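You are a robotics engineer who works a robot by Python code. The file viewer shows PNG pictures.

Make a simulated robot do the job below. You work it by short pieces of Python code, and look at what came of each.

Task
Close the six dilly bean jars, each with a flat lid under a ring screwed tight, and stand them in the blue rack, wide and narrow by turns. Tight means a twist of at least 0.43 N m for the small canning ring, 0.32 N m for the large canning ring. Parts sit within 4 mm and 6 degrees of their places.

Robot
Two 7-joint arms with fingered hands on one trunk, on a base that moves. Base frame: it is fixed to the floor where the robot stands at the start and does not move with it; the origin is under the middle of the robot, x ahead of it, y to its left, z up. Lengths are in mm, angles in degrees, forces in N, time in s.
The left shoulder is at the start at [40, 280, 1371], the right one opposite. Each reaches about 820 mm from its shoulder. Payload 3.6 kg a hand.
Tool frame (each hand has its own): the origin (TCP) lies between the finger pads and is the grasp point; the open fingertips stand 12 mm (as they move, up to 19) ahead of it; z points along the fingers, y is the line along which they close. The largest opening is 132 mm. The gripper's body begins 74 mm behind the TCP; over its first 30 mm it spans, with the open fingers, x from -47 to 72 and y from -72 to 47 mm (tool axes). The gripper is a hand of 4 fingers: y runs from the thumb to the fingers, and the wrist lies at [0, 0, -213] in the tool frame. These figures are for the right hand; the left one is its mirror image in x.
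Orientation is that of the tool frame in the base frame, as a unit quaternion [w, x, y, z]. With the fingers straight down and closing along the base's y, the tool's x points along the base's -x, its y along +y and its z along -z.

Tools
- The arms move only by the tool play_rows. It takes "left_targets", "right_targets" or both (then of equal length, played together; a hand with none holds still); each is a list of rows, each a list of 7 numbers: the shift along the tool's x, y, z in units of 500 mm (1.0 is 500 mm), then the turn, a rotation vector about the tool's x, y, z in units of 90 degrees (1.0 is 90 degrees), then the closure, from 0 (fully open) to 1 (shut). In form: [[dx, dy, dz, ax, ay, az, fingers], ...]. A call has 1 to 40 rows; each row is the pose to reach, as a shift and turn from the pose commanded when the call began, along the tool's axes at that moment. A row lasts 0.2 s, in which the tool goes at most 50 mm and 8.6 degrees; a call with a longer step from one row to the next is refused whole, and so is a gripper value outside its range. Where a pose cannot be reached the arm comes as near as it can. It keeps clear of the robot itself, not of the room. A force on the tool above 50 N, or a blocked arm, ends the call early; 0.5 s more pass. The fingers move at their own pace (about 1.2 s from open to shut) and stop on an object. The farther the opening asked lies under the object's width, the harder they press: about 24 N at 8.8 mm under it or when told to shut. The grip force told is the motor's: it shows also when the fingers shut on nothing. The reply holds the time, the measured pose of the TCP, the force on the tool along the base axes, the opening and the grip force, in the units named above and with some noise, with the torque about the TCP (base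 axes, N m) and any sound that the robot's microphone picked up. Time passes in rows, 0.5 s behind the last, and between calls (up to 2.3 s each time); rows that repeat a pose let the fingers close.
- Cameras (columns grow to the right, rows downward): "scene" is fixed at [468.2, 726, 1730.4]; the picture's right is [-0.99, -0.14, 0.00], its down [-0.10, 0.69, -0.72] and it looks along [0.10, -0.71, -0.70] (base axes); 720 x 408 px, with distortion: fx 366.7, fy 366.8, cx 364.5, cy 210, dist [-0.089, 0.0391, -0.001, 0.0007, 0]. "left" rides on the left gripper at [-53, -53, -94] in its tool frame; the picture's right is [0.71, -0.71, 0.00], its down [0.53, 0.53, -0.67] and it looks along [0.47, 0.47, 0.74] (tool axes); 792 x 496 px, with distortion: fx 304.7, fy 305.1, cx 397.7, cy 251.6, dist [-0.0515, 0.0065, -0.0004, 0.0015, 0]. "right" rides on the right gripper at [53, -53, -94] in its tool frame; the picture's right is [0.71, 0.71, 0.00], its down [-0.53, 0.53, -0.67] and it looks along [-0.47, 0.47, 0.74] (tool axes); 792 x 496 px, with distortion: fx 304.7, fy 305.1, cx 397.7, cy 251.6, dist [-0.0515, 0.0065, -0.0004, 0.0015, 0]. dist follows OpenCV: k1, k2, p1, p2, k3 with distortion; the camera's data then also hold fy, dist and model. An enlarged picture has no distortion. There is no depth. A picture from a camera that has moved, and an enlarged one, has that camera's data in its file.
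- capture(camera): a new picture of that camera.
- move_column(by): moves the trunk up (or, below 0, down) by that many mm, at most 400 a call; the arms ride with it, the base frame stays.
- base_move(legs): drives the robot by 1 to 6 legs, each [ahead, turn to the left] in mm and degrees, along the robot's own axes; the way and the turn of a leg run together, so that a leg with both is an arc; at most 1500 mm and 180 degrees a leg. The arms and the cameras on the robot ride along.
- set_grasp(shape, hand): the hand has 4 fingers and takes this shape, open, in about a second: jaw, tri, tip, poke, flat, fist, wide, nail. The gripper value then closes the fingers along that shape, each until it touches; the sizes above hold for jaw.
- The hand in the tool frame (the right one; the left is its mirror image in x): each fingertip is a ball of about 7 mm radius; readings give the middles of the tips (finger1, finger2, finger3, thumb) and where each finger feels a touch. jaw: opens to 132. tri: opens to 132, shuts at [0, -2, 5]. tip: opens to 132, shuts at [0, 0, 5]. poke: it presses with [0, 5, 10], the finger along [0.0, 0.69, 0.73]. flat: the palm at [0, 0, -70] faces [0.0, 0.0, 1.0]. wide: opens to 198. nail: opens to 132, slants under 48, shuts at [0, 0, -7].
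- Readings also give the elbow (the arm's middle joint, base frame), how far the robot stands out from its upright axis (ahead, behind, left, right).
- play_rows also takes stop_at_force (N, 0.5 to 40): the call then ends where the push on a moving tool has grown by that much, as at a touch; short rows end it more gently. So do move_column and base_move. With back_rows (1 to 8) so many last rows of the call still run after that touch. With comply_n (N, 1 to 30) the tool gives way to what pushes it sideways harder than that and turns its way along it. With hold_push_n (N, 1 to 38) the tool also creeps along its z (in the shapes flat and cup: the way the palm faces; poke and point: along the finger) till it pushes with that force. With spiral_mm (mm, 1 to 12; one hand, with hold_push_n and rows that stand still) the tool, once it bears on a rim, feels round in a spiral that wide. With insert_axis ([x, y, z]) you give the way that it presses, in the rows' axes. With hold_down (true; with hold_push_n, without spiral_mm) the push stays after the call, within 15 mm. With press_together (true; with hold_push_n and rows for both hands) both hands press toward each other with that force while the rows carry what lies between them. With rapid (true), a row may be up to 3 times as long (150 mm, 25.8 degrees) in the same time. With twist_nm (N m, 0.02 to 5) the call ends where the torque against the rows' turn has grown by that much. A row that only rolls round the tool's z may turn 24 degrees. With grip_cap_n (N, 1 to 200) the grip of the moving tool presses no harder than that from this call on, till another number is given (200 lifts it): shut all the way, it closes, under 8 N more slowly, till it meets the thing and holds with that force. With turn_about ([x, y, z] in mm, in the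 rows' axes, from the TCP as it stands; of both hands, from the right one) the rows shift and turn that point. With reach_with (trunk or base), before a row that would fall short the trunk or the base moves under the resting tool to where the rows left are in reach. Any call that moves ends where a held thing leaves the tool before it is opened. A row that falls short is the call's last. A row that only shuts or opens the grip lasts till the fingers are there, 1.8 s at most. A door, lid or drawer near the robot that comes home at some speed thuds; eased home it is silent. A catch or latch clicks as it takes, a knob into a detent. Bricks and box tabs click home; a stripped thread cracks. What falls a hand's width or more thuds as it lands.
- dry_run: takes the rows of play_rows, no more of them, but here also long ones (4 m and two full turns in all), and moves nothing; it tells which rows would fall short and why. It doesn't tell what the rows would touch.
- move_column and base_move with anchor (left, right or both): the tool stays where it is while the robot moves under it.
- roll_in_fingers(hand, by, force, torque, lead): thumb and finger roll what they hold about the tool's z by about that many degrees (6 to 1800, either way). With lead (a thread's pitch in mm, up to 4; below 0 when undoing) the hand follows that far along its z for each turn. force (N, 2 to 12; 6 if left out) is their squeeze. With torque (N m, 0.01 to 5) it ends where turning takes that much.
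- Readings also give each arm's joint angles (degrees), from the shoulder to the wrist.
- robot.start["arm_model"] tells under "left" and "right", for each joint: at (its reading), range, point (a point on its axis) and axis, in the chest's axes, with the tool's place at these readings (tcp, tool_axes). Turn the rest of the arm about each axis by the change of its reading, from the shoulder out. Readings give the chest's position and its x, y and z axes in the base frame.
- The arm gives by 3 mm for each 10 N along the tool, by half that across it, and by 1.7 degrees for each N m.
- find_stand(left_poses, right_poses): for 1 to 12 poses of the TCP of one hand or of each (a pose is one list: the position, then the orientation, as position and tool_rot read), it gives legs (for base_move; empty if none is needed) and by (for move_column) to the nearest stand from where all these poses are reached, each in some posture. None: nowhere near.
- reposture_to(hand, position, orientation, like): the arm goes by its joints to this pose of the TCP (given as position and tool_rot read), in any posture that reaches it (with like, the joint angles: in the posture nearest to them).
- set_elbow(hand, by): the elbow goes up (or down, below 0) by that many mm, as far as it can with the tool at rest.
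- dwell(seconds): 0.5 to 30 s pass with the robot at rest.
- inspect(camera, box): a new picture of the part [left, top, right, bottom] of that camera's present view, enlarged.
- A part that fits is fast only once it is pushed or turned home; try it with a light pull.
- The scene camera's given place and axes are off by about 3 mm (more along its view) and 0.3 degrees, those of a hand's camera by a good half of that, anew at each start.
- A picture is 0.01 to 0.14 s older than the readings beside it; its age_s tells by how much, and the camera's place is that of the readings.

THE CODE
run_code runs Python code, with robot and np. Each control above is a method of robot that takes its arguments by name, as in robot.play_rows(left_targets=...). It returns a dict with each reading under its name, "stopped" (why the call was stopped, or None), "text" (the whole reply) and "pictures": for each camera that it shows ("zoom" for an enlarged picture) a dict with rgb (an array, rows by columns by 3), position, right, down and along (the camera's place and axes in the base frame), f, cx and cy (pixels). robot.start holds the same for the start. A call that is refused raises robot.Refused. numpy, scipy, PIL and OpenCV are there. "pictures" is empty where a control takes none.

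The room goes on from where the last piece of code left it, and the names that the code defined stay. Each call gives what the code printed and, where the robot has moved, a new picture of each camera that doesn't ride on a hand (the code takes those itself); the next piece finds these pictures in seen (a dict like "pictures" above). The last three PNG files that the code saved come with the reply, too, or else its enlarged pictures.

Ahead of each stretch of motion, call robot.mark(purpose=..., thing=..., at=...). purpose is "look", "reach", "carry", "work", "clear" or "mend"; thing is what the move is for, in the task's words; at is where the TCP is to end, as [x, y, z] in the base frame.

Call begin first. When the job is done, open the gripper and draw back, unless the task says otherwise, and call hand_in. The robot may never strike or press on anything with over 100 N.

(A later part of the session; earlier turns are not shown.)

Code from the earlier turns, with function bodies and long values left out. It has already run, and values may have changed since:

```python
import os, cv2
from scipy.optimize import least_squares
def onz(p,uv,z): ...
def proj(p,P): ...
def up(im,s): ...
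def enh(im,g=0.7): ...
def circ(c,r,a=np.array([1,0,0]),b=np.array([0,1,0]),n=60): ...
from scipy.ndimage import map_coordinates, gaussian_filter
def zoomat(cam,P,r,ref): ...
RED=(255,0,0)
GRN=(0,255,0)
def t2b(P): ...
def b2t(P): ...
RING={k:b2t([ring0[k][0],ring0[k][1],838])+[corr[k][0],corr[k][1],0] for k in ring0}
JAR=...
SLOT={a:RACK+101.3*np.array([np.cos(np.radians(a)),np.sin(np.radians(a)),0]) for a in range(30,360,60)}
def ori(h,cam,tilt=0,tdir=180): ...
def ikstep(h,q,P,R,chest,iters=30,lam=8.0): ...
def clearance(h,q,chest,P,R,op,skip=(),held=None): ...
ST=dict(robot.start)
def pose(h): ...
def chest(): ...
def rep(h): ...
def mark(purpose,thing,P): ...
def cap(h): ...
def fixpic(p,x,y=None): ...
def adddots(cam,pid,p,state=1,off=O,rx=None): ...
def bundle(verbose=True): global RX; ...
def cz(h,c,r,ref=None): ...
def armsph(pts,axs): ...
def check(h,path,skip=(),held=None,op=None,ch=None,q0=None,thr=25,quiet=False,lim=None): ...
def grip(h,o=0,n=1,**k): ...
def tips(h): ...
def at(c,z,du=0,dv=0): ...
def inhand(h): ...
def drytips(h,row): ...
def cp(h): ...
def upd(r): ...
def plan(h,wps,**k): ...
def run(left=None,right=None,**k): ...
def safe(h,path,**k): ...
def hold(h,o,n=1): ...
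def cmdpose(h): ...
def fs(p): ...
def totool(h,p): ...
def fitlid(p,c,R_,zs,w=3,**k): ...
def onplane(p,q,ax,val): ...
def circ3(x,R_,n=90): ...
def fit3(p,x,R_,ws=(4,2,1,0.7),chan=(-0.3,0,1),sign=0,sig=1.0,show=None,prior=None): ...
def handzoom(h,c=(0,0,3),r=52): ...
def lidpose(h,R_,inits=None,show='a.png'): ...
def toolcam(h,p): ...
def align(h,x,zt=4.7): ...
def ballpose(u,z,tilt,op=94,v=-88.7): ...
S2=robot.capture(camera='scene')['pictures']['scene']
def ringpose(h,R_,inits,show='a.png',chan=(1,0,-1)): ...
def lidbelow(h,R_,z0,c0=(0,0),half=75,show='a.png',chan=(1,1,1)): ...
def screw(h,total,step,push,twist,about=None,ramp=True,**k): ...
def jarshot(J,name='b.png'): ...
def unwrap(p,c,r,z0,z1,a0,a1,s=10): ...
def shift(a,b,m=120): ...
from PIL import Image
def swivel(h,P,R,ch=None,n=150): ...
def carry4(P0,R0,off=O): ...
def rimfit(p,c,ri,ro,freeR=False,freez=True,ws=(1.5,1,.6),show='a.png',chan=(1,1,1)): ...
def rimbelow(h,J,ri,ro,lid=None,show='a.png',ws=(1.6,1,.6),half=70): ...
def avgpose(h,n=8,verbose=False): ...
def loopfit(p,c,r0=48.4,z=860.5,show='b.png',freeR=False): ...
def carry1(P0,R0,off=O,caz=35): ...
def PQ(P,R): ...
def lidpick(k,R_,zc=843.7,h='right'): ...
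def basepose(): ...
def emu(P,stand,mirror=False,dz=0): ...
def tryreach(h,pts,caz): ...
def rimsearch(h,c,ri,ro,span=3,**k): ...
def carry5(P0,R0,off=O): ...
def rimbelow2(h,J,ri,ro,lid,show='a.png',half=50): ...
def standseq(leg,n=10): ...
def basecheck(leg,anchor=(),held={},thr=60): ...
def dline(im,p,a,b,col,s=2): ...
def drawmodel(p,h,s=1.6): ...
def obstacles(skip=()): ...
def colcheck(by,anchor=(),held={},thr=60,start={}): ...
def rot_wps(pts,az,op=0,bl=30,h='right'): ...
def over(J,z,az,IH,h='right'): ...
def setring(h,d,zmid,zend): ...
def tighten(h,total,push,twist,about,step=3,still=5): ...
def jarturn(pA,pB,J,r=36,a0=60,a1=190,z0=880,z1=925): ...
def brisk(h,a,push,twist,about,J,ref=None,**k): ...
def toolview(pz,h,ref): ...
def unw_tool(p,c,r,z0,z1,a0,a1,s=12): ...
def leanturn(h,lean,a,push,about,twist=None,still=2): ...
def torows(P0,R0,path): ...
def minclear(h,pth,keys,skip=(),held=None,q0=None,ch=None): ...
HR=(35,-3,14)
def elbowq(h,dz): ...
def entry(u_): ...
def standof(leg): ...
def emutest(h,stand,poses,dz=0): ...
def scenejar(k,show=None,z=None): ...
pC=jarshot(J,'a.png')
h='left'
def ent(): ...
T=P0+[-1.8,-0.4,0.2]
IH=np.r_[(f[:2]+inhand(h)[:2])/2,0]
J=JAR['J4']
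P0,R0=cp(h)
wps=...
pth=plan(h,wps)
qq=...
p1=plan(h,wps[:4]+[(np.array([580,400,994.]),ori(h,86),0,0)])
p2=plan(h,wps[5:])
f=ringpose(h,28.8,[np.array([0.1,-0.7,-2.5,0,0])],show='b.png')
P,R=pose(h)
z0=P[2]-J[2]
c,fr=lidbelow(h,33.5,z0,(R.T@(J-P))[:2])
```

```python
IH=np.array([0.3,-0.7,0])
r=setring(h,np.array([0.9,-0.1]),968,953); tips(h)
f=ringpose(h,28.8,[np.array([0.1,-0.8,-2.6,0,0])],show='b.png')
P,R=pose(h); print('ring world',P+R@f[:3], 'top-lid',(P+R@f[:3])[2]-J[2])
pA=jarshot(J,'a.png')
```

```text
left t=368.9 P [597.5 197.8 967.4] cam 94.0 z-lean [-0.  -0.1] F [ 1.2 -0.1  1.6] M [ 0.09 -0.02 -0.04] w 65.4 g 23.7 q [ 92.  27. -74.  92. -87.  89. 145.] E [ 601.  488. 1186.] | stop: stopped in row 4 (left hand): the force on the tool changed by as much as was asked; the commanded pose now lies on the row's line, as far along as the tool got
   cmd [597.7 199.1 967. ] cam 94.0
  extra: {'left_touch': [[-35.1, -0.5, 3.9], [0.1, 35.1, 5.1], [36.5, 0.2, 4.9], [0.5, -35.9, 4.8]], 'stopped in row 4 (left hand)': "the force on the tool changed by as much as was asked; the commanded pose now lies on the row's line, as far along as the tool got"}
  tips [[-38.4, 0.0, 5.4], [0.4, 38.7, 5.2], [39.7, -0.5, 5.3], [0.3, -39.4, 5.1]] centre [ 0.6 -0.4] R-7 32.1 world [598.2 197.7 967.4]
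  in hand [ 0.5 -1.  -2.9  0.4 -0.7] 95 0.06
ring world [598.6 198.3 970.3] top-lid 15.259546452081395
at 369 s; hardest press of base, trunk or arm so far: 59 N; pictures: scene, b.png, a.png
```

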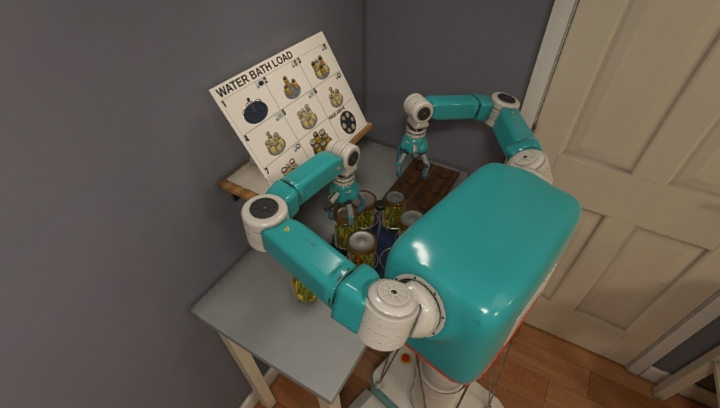

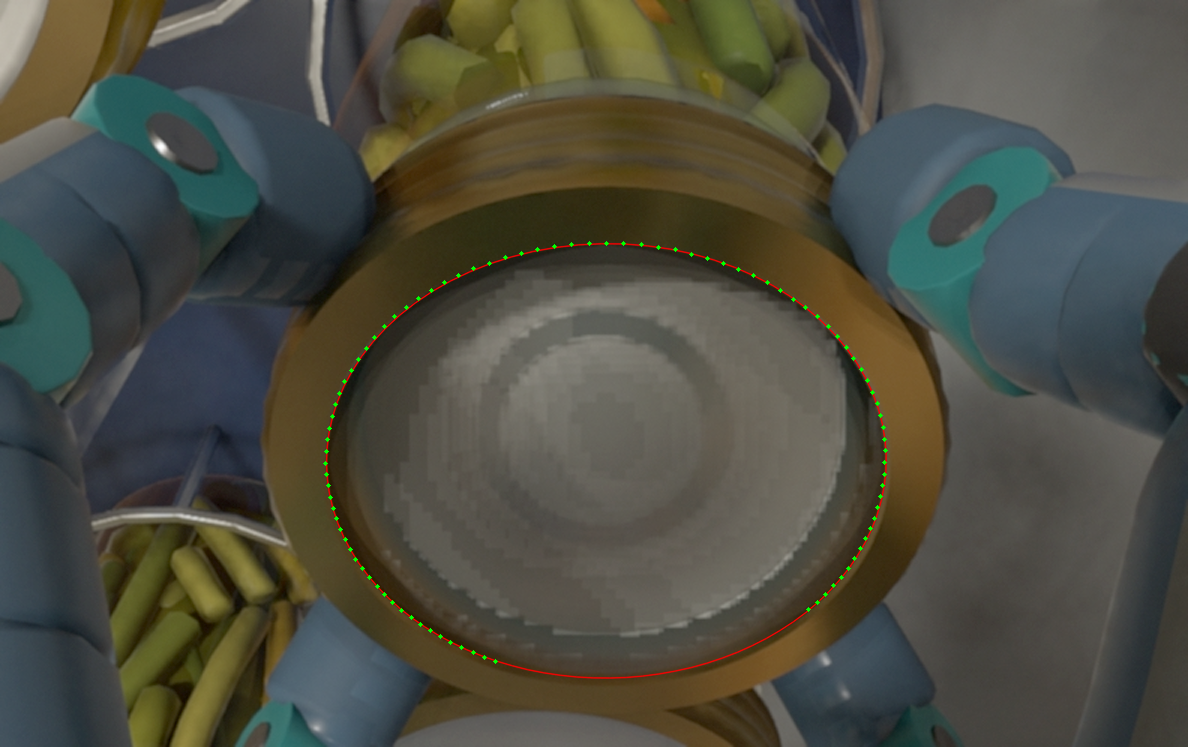

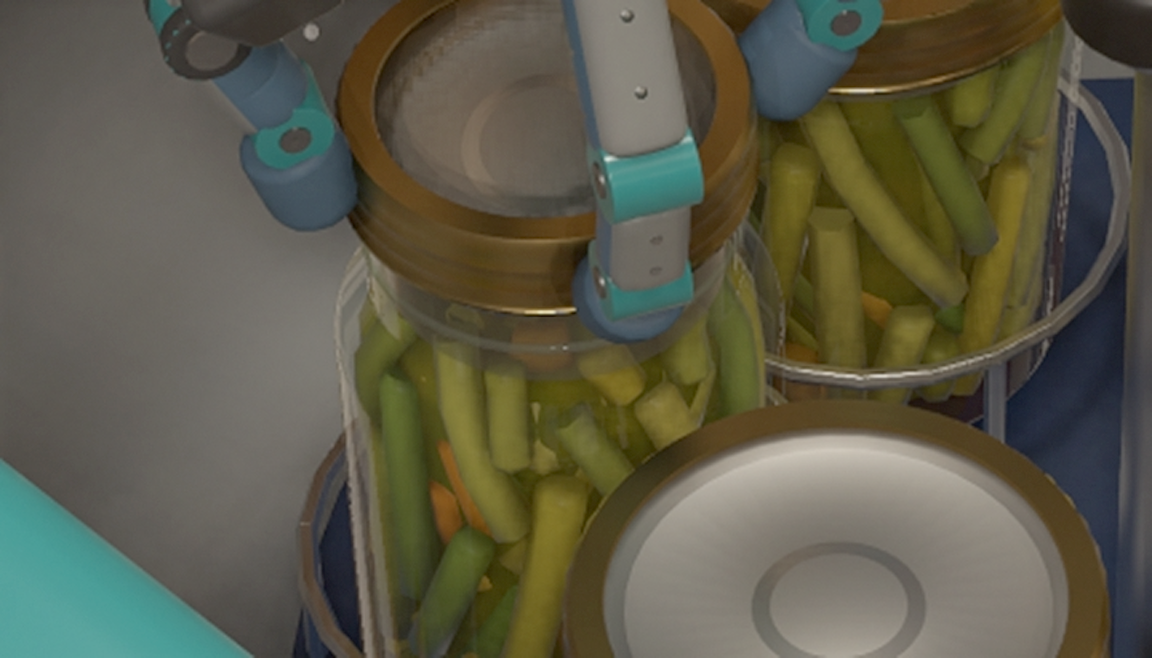

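```python
P0,R0=cp(h); mark('mend','flat lid',P0+[0.4,0.8,7])
r=run(left=[(P0+[0.2,0.4,2],R0,0),(P0+[0.4,0.8,4.5],R0,0),(P0+[0.4,0.8,7],R0,0)]); tips(h)
f=ringpose(h,28.8,[np.array([0.1,-0.8,-2.6,0,0])],show='b.png')
P,R=pose(h); z0=P[2]-J[2]
c,fr=lidbelow(h,33.5,z0,(R.T@(J-P))[:2],show='c.png'); print('lid world',P+R@c,'ring world',P+R@f[:3])
pA=jarshot(J,'a.png')
```

```text
left t=370.1 P [598.3 201.6 972.8] cam 94.0 z-lean [-0.1 -0.1] F [ 0.1 -0.2 -0.9] M [-0.02  0.   -0.01] w 65.5 g 23.8 q [ 93.  28. -74.  92. -86.  89. 145.] E [ 599.  490. 1190.] | stop: None
   cmd [598.2 199.9 974. ] cam 94.0
  extra: {'left_touch': [[-35.2, 0.2, 4.9], [-0.6, 33.4, 4.2], [35.7, -0.2, 4.5], [-0.5, -36.1, 5.0]]}
  tips [[-38.4, 0.0, 5.4], [0.4, 38.7, 5.2], [39.7, -0.5, 5.3], [0.3, -39.4, 5.1]] centre [ 0.6 -0.4] R-7 32.1 world [599.  201.4 972.8]
  in hand [ 0.3 -1.3 -3.2  0.6 -0.2] 88 0.08
  lid in hand [-0.7 -1.6 17.8] free [ 0.  -0.9 18.8] 68
lid world [598.7 203.2 955. ] ring world [599.4 202.4 976. ]
at 370 s; hardest press of base, trunk or arm so far: 59 N; pictures: scene, b.png, c.png, a.png
```

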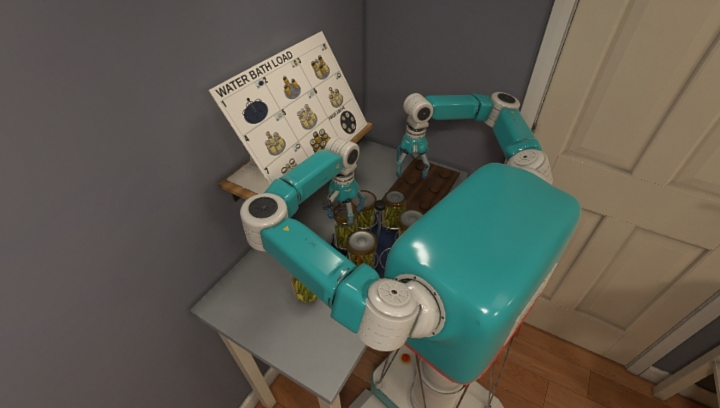

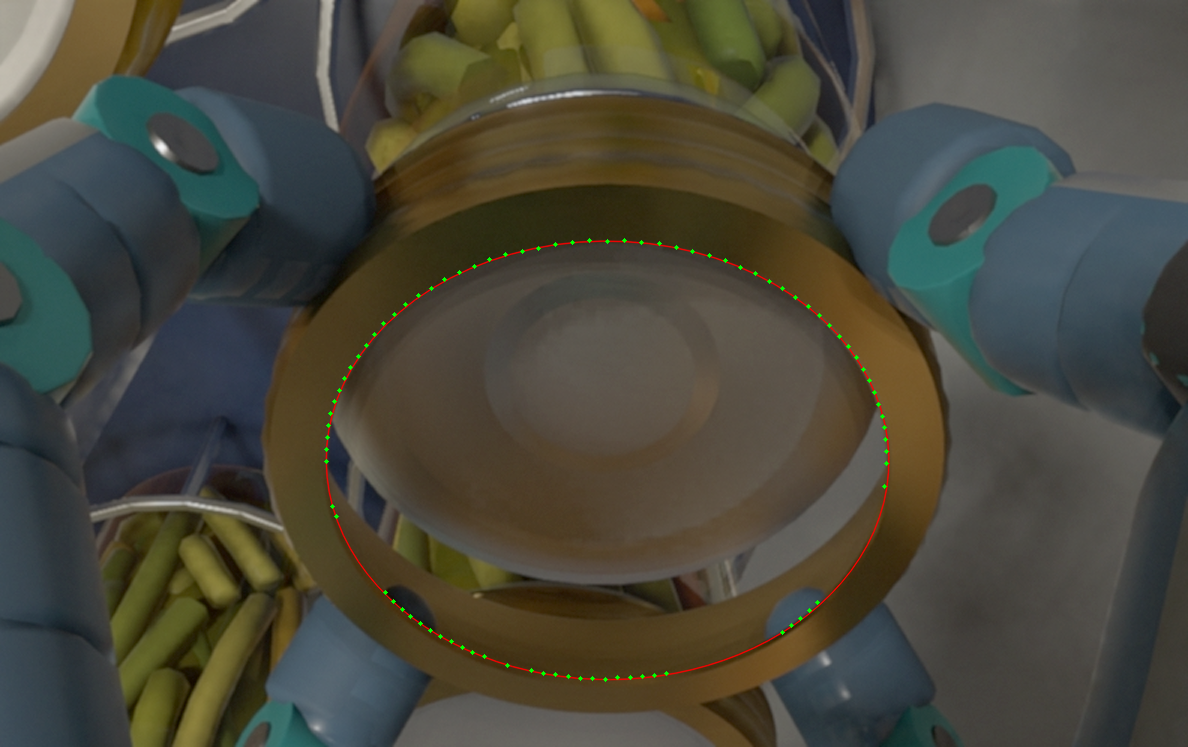

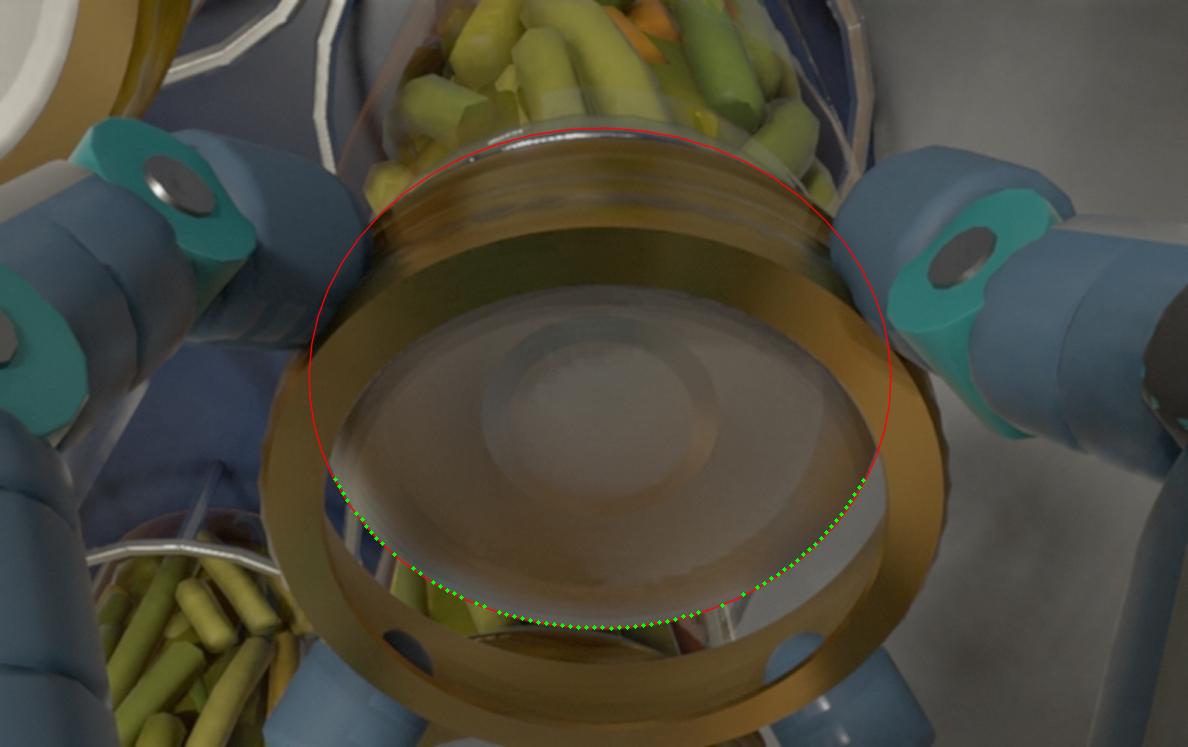

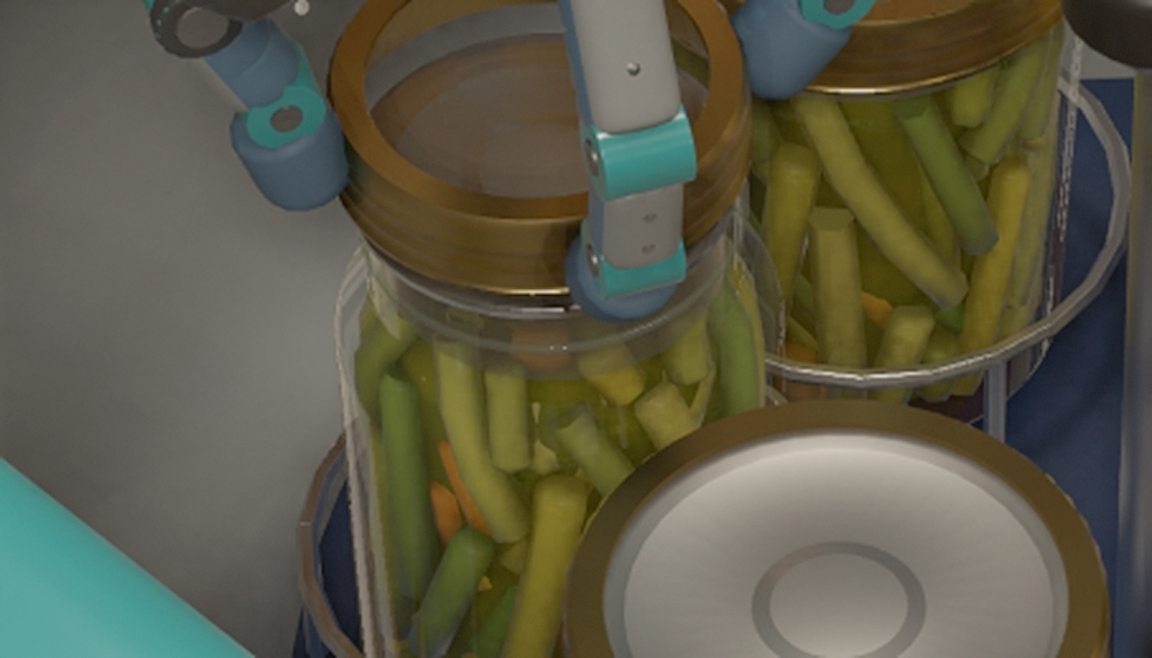

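```python
ps=fs(zoomat('scene',t2b(at(J,945)),48,S2)); Image.fromarray(enh(up(ps['rgb'],2))).save('a.png')
ref=cap(h); ph=cz(h,at(J,935,0,25),48,ref); Image.fromarray(enh(up(ph['rgb'],1.6))).save('b.png')
Image.fromarray(up(ref['rgb'],1.6)).save('c.png')
print(ps['rgb'].shape,ph['rgb'].shape,b2t(ps['position']),b2t(ph['position']))
```

```text
(411, 720, 3) (498, 792, 3) [ 163.2  846.8 1732.6] [ 593.5  276.2 1067.4]
at 370 s; hardest press of base, trunk or arm so far: 59 N; pictures: a.png, b.png, c.png
```

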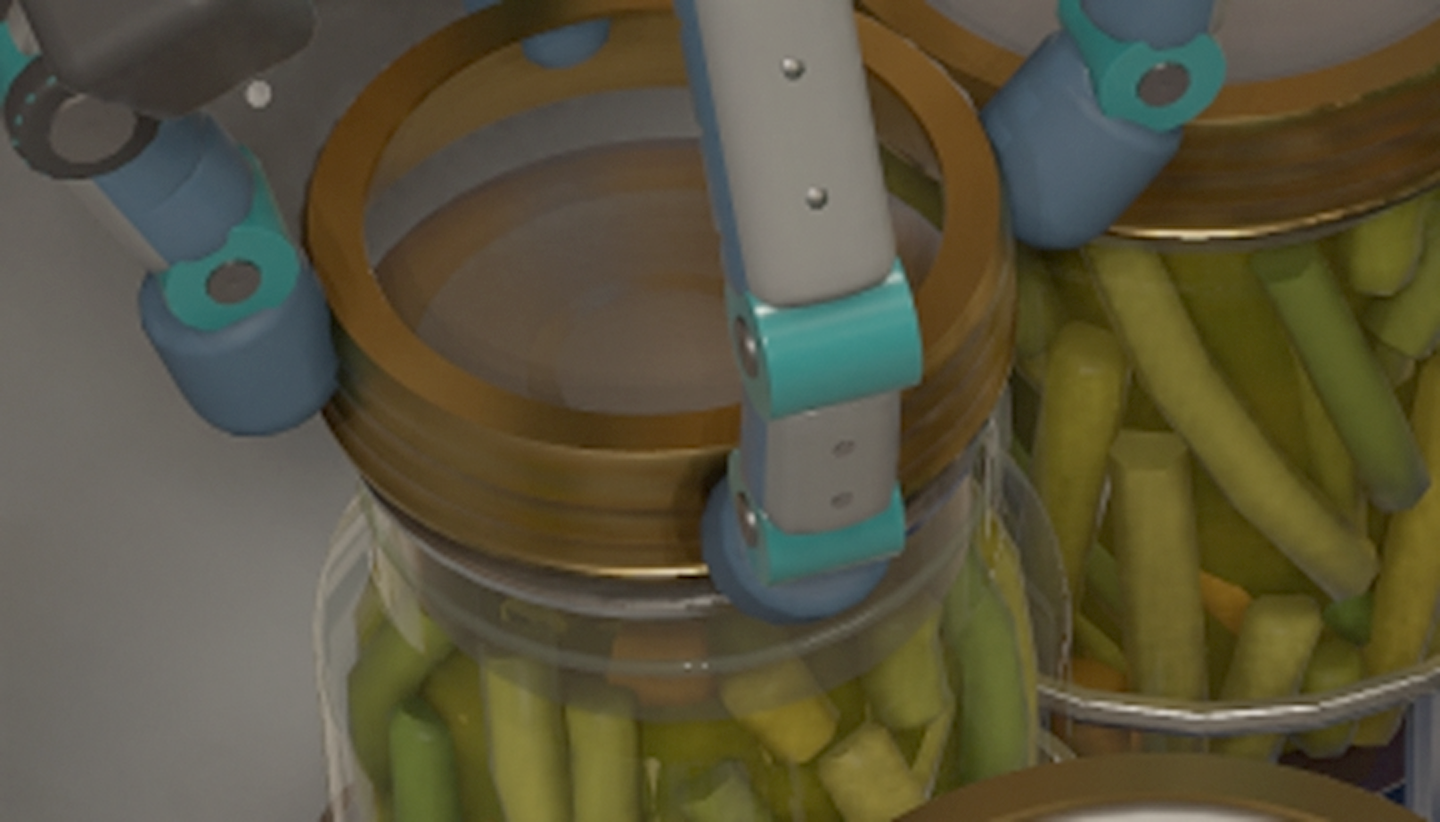

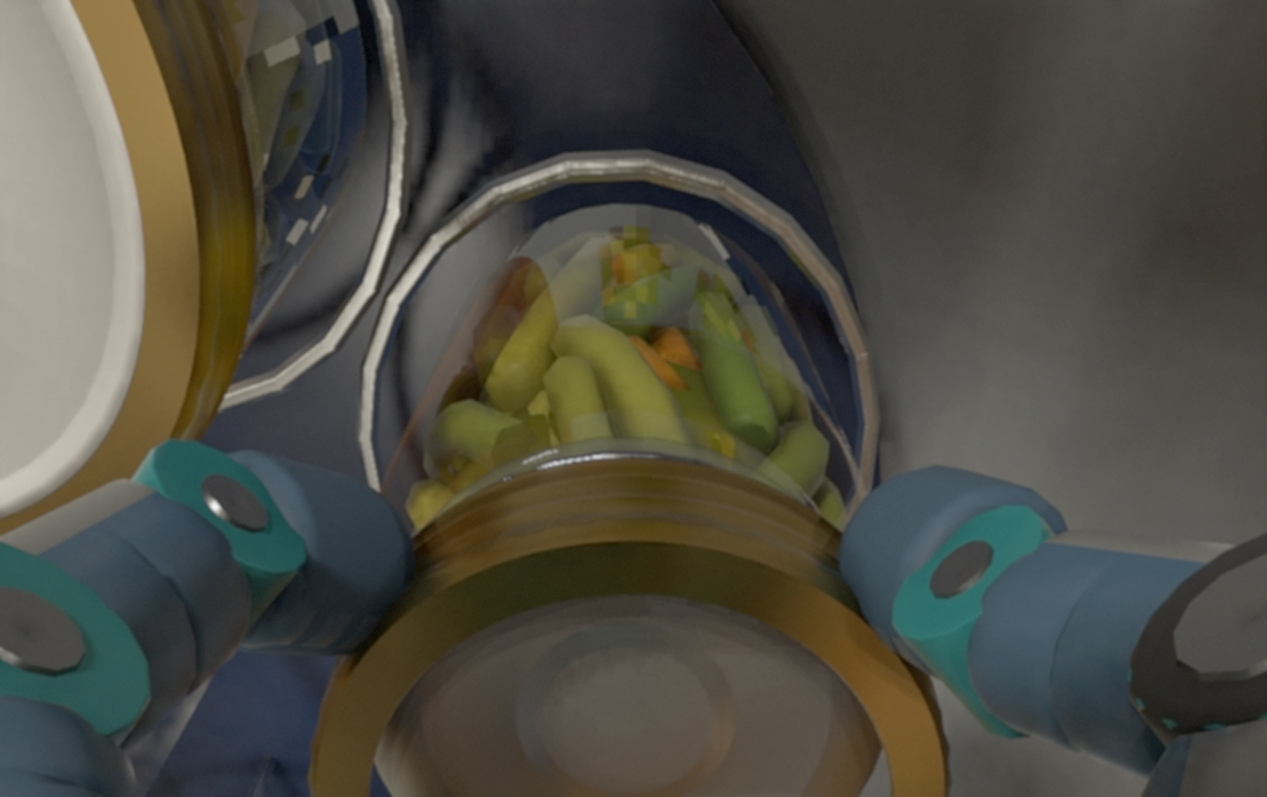

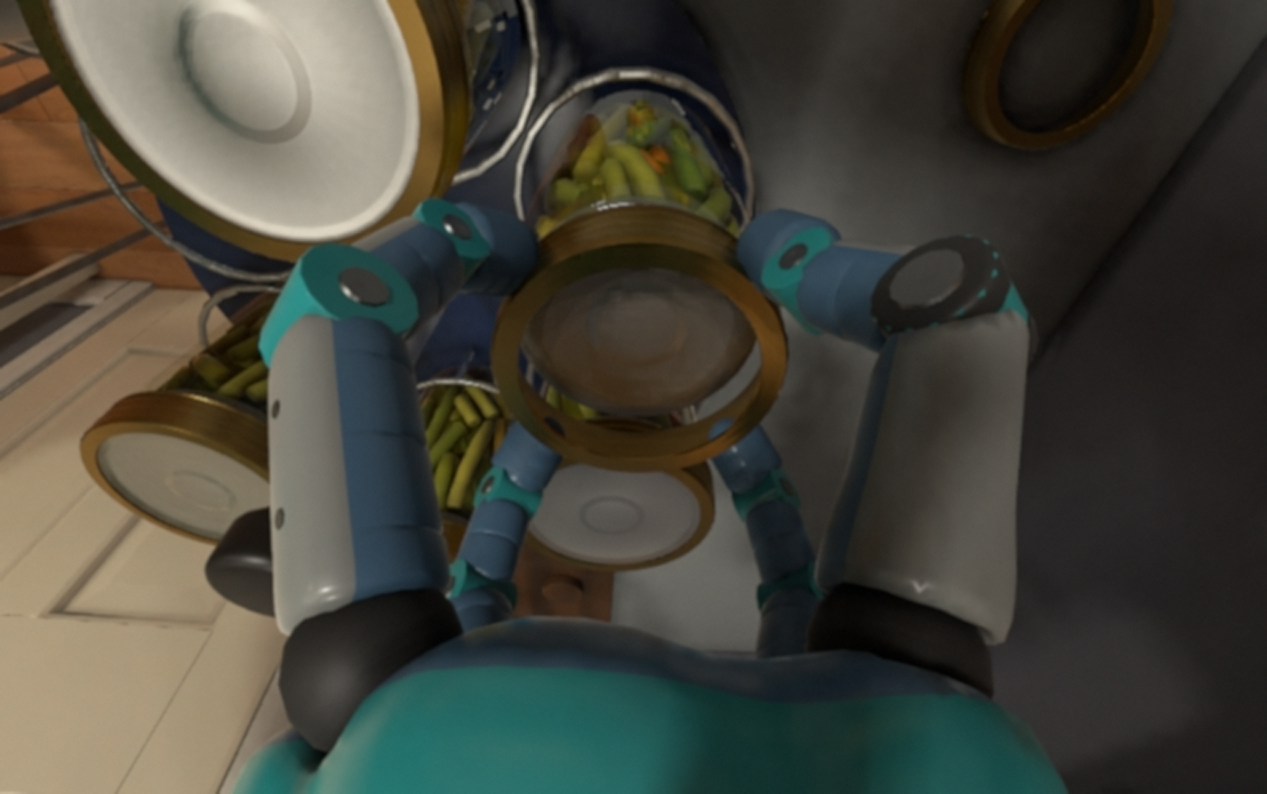

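```python
P,R=pose(h); ringW=P+R@np.array([0.2,-0.9,-2.7]); print('ring by hand',ringW)
xs=rimfit(ps,ringW,28.8,34.5,freez=False,ws=(3,1.5,1,.6),chan=(1,0,-1),show=None)
ph2=cz(h,at(J,942,0,22),30,ref)
def ov(p,circs,s,g=1.0):
    im=up(p['rgb'],s).astype(float); lo,hi=np.percentile(im,[1,99.5]); im=(np.clip((im-lo)/(hi-lo),0,1)**0.8*255).astype(np.uint8).copy()
    for c,r_,col in circs: 
        for e in proj(p,t2b(circ(np.array(c,float),r_)))[::2]*s+(s-1)/2: cv2.circle(im,(int(round(e[0])),int(round(e[1]))),1,col,-1)
    return im
Image.fromarray(ov(ps,[(xs[:3],28.8,RED),(at(xs,954.5),33.5,GRN)],2)).save('a.png')
Image.fromarray(ov(ph2,[],1.6)).save('b.png')
Lp=loopfit(cz(h,at(SLOT[30],860),60,ref),SLOT[30]+[1,1,0],r0=48.2,show='c.png')
```

```text
ring by hand [599.  202.1 975.5]
  rim [599.4 201.6 975.5  28.8  34.5] 97
  loop [596.5 201.2  48.2] 59
at 370 s; hardest press of base, trunk or arm so far: 59 N; pictures: a.png, b.png, c.png
```

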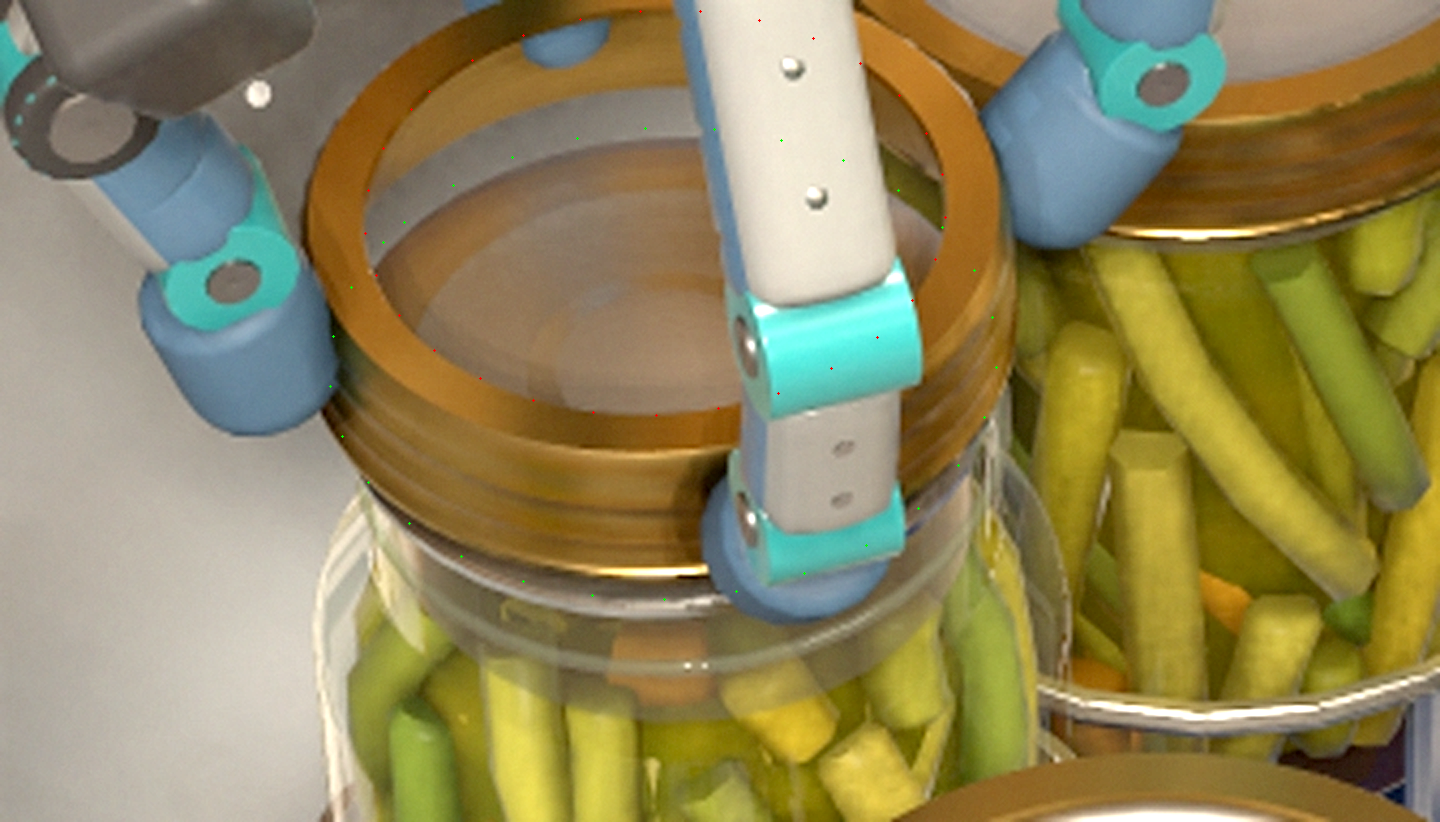

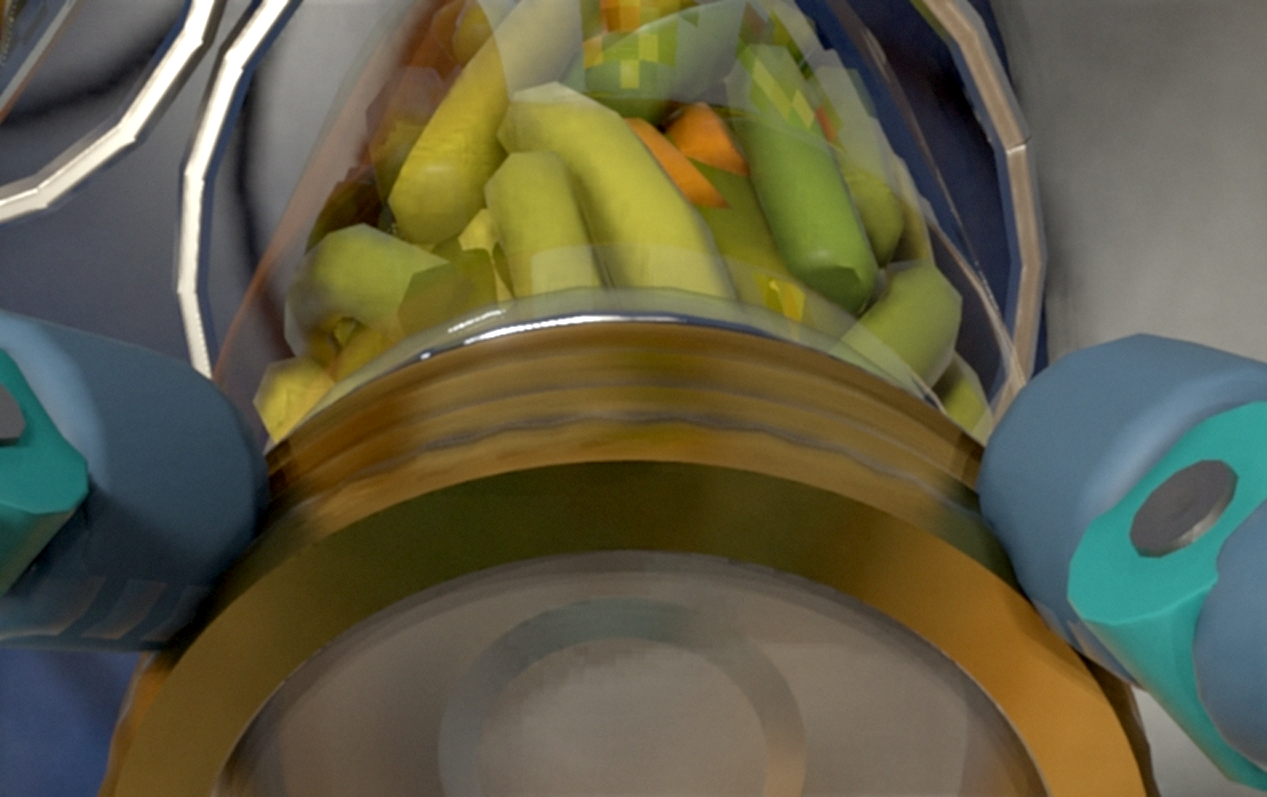

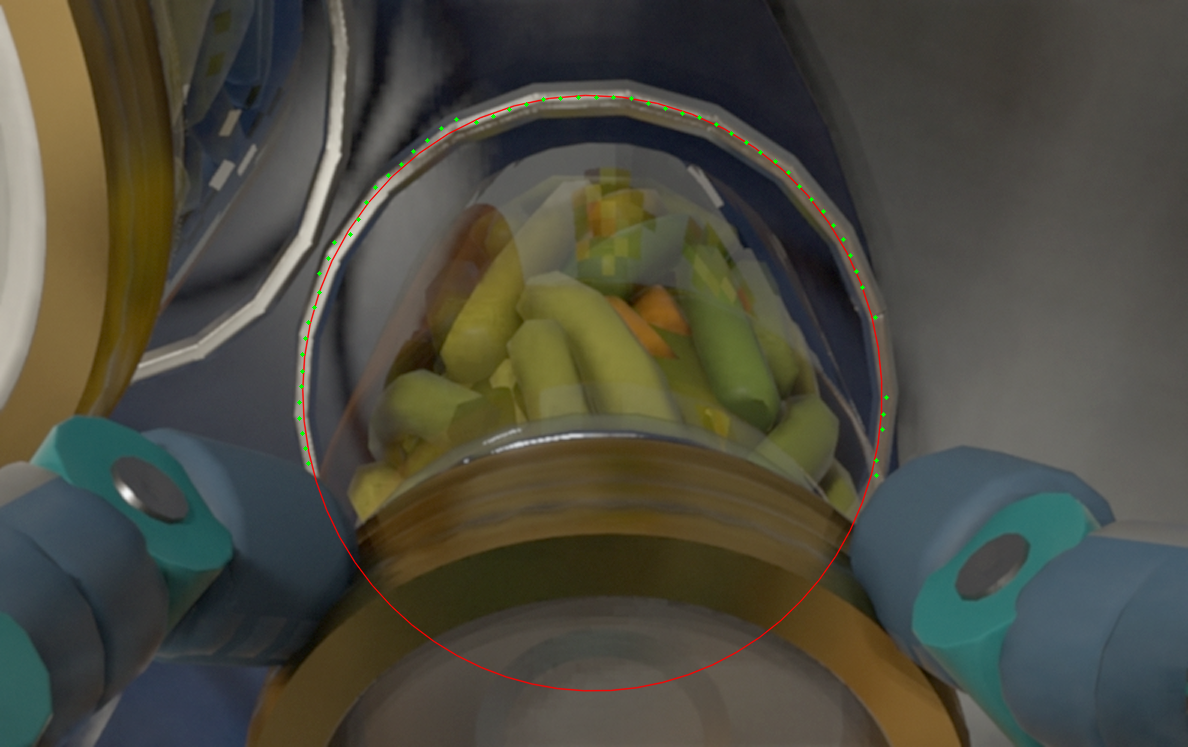

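```python
S_b=np.array([(400,570),(440,605),(500,638),(560,657),(630,668),(700,666),(770,654),(830,634),(890,600),(940,560),(970,525)])/2-.25
S_n=np.array([(440,645),(500,680),(560,703),(640,717),(720,718),(800,700),(860,670),(920,625)])/2-.25
H_b=np.array([(320,402),(370,362),(430,330),(510,300),(600,287),(680,290),(740,303),(810,328),(860,353),(910,390)])/1.6-.2
H_n=np.array([(405,275),(490,252),(570,245),(680,246),(770,268),(850,310)])/1.6-.2
off=xs[:2]-ringW[:2]
def res(x):
    o=[]
    for p_,E,Rr,z,d in ((ps,S_b,x[2],x[3],off),(ph2,H_b,x[2]+0.3,x[3],0),(ps,S_n,x[4],x[5],off),(ph2,H_n,x[4],x[5],0)):
        o.append(np.linalg.norm(b2t(onz(p_,E,z))[:,:2]-d-x[:2],axis=1)-Rr)
    return np.concatenate(o)
s=least_squares(res,[598.5,200,32,942,32,935],loss='soft_l1',f_scale=0.2); print(s.x,np.round(s.fun,1))
Jm=s.jac; print(np.sqrt(np.diag(np.linalg.inv(Jm.T@Jm)))*0.2)
def edgefit(p,c,R_,z,a0,a1,ws=(3,1.5,.8),show=None):
    g=gaussian_filter(p['rgb'].astype(float)@np.array([1,1,1.]),1.0); t=np.radians(np.linspace(a0,a1,70)); d=np.c_[np.cos(t),np.sin(t),0*t]; c=at(c,z)
    for w in ws:
        rs=np.arange(-w,w+.01,.04); q=proj(p,t2b((c+d[:,None]*(R_+rs)[None,:,None]).reshape(-1,3)))
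        dd=np.abs(np.gradient(map_coordinates(g,[q[:,1],q[:,0]],order=3,mode='nearest').reshape(70,-1),axis=1)); j=dd.argmax(1); X=(c+d*(R_+rs[j])[:,None])[:,:2]
        s_=least_squares(lambda x:np.linalg.norm(X-x,axis=1)-R_,c[:2],loss='cauchy',f_scale=0.15); c[:2]=s_.x
    if show: Image.fromarray(ov(p,[(c,R_,GRN)],1.8)).save(show)
    return c,int((np.abs(s_.fun)<.25).sum())
print('lid before (scene)',edgefit(pC,[598,200],33.5,954,200,400,show='a.png'))
print('lid now (scene)',edgefit(ps,[598,203],33.5,954,300,380,show='b.png'))
```

```text
[598.4 201.6  32.1 942.9  33.4 937.4] [ 0.5  0.4  0.3  0.1  0.1 -0.1 -0.2 -0.1 -0.3  0.1  0.4  0.1  0.  -0.2 -0.1 -0.2 -0.1 -0.2 -0.1  0.1  0.1 -0.5 -0.4 -0.1  0.2  0.7  0.6 -0.1 -0.7  1.4  0.6
  0.   0.  -0.  -0.2]
[0.2 0.3 0.3 0.2 0.3 0.4]
lid before (scene) (array([598.4, 200.4, 954. ]), 53)
lid now (scene) (array([598.6, 202.3, 954. ]), 61)
at 370 s; hardest press of base, trunk or arm so far: 59 N; pictures: a.png, b.png
```

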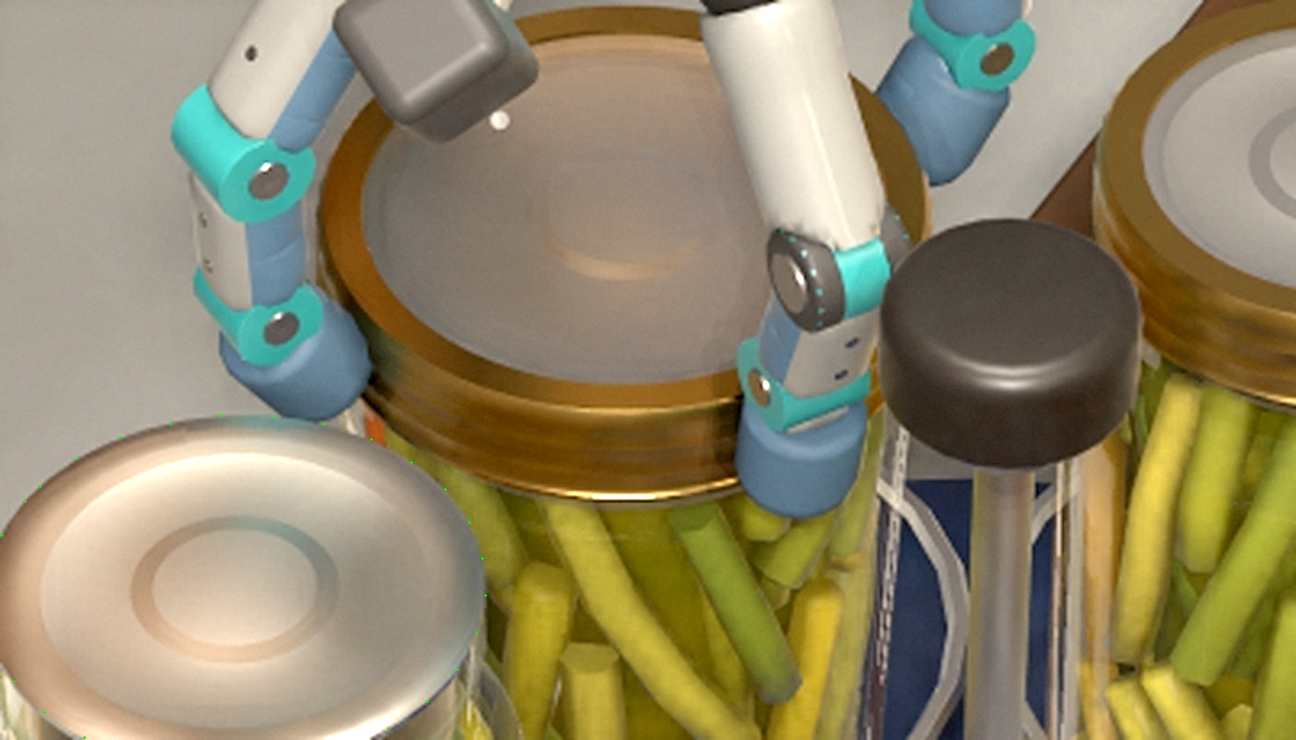

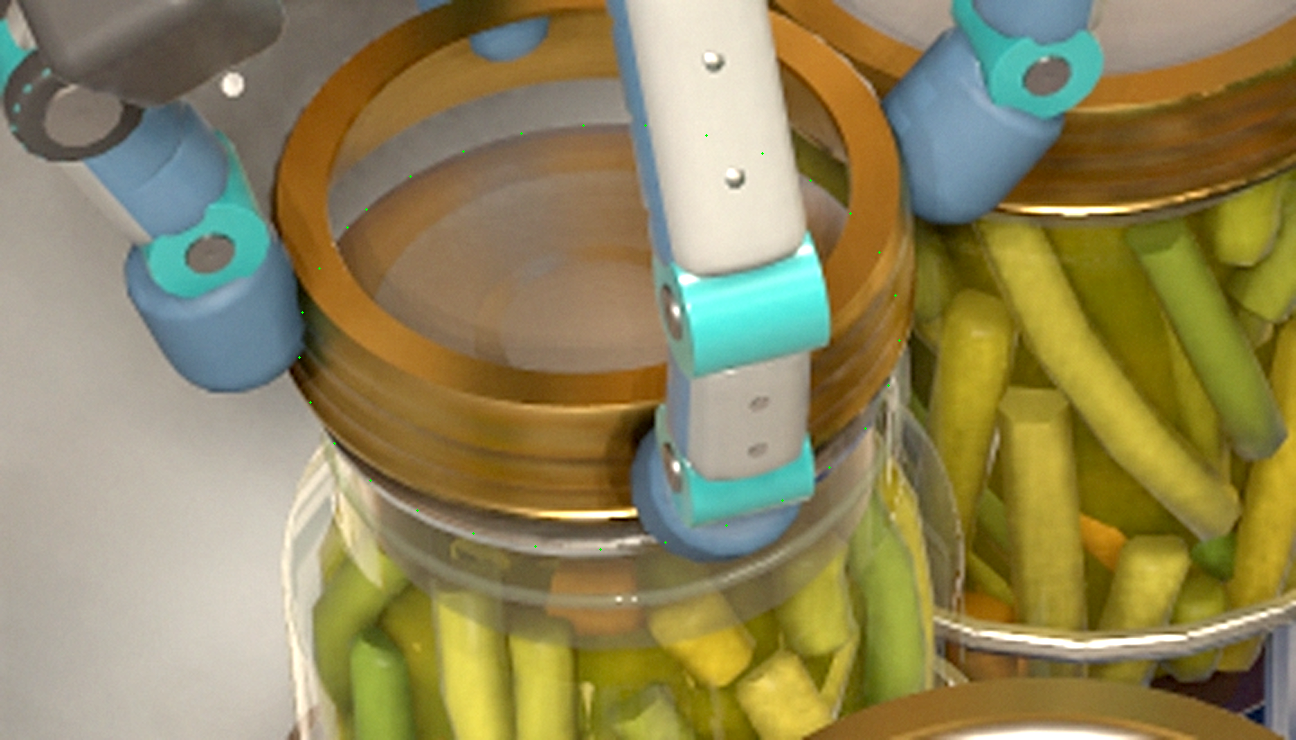

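```python
def neckinhand(h,zw,c0=(0,0),R_=32.4,half=38,show='c.png'):
    P,R=pose(h); z0=P[2]-zw; a0=315 if h=='right' else 225; e=np.array([np.cos(np.radians(a0)),np.sin(np.radians(a0)),0])
    hz=handzoom(h,e*22+[0,0,z0],30); g=gaussian_filter(hz['rgb'].astype(float)@np.array([0,0.3,1.]),1.0)
    t=np.radians(np.linspace(a0-half,a0+half,80)); d=np.c_[np.cos(t),np.sin(t),0*t]; best=[]
    for dx in np.arange(-3,3.01,.15):
        for dy in np.arange(-3,3.01,.15):
            c=np.array([c0[0]+dx,c0[1]+dy,z0]); v=[map_coordinates(g,proj(hz,c+d*(R_+k))[:,::-1].T,order=1,mode='nearest') for k in (-.25,.25)]
            best.append((np.median(np.clip(v[0]-v[1],-20,20)),c))
    c=max(best,key=lambda b:b[0])[1]
    im=enh(up(hz['rgb'],1.5))
    for q_ in proj(hz,c+d*R_)[::3]*1.5: cv2.circle(im,(int(q_[0]),int(q_[1])),2,RED,-1)
    Image.fromarray(im).save(show); print('  neck in hand',c,'world',P+R@c); return c
c_before=neckinhand(h,942.9,show='a.png')
P0,R0=cp(h); T=P0+[-0.3,1.6,-3.2]; mark('carry','small canning ring',at(J,957))
r=run(left=[(P0+[-0.2,1.0,-1.5],R0,0),(T,R0,0)])
cn=neckinhand(h,942.9); P,R=pose(h); c,fr=lidbelow(h,33.5,P[2]-954.3,(0,-1),show='b.png')
RI=np.array([0.25,-0.9,0]); print('neck-ring',(R@(cn-RI))[:2],'lid-ring',(R@(c-RI))[:2],(R@(fr-RI))[:2])
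```

```text
neck in hand [ 0.6 -0.2 29.9] world [598.7 201.3 942.9]
left t=371.0 P [597.2 201.3 970.4] cam 94.0 z-lean [-0.1 -0.1] F [-0.5 -0.2  0.2] M [ 0.03 -0.01 -0.01] w 65.5 g 24.0 q [ 92.  28. -74.  92. -86.  89. 146.] E [ 600.  493. 1188.] | stop: None
   cmd [597.8 201.7 970.9] cam 94.0
  extra: {'left_touch': [[-35.4, 0.3, 4.8], [-0.1, 35.4, 5.4], [35.2, 0.0, 4.4], [0.6, -36.0, 5.4]]}
  neck in hand [-0.2 -1.1 27.5] world [597.7 202.1 942.9]
  lid in hand [ 1.6  0.7 16.1] free [ 1.2  0.5 15.7] 60
neck-ring [-0.3  0.3] lid-ring [-0.1 -2.1] [-0.2 -1.7]
at 371 s; hardest press of base, trunk or arm so far: 59 N; pictures: scene, a.png, c.png, b.png
```

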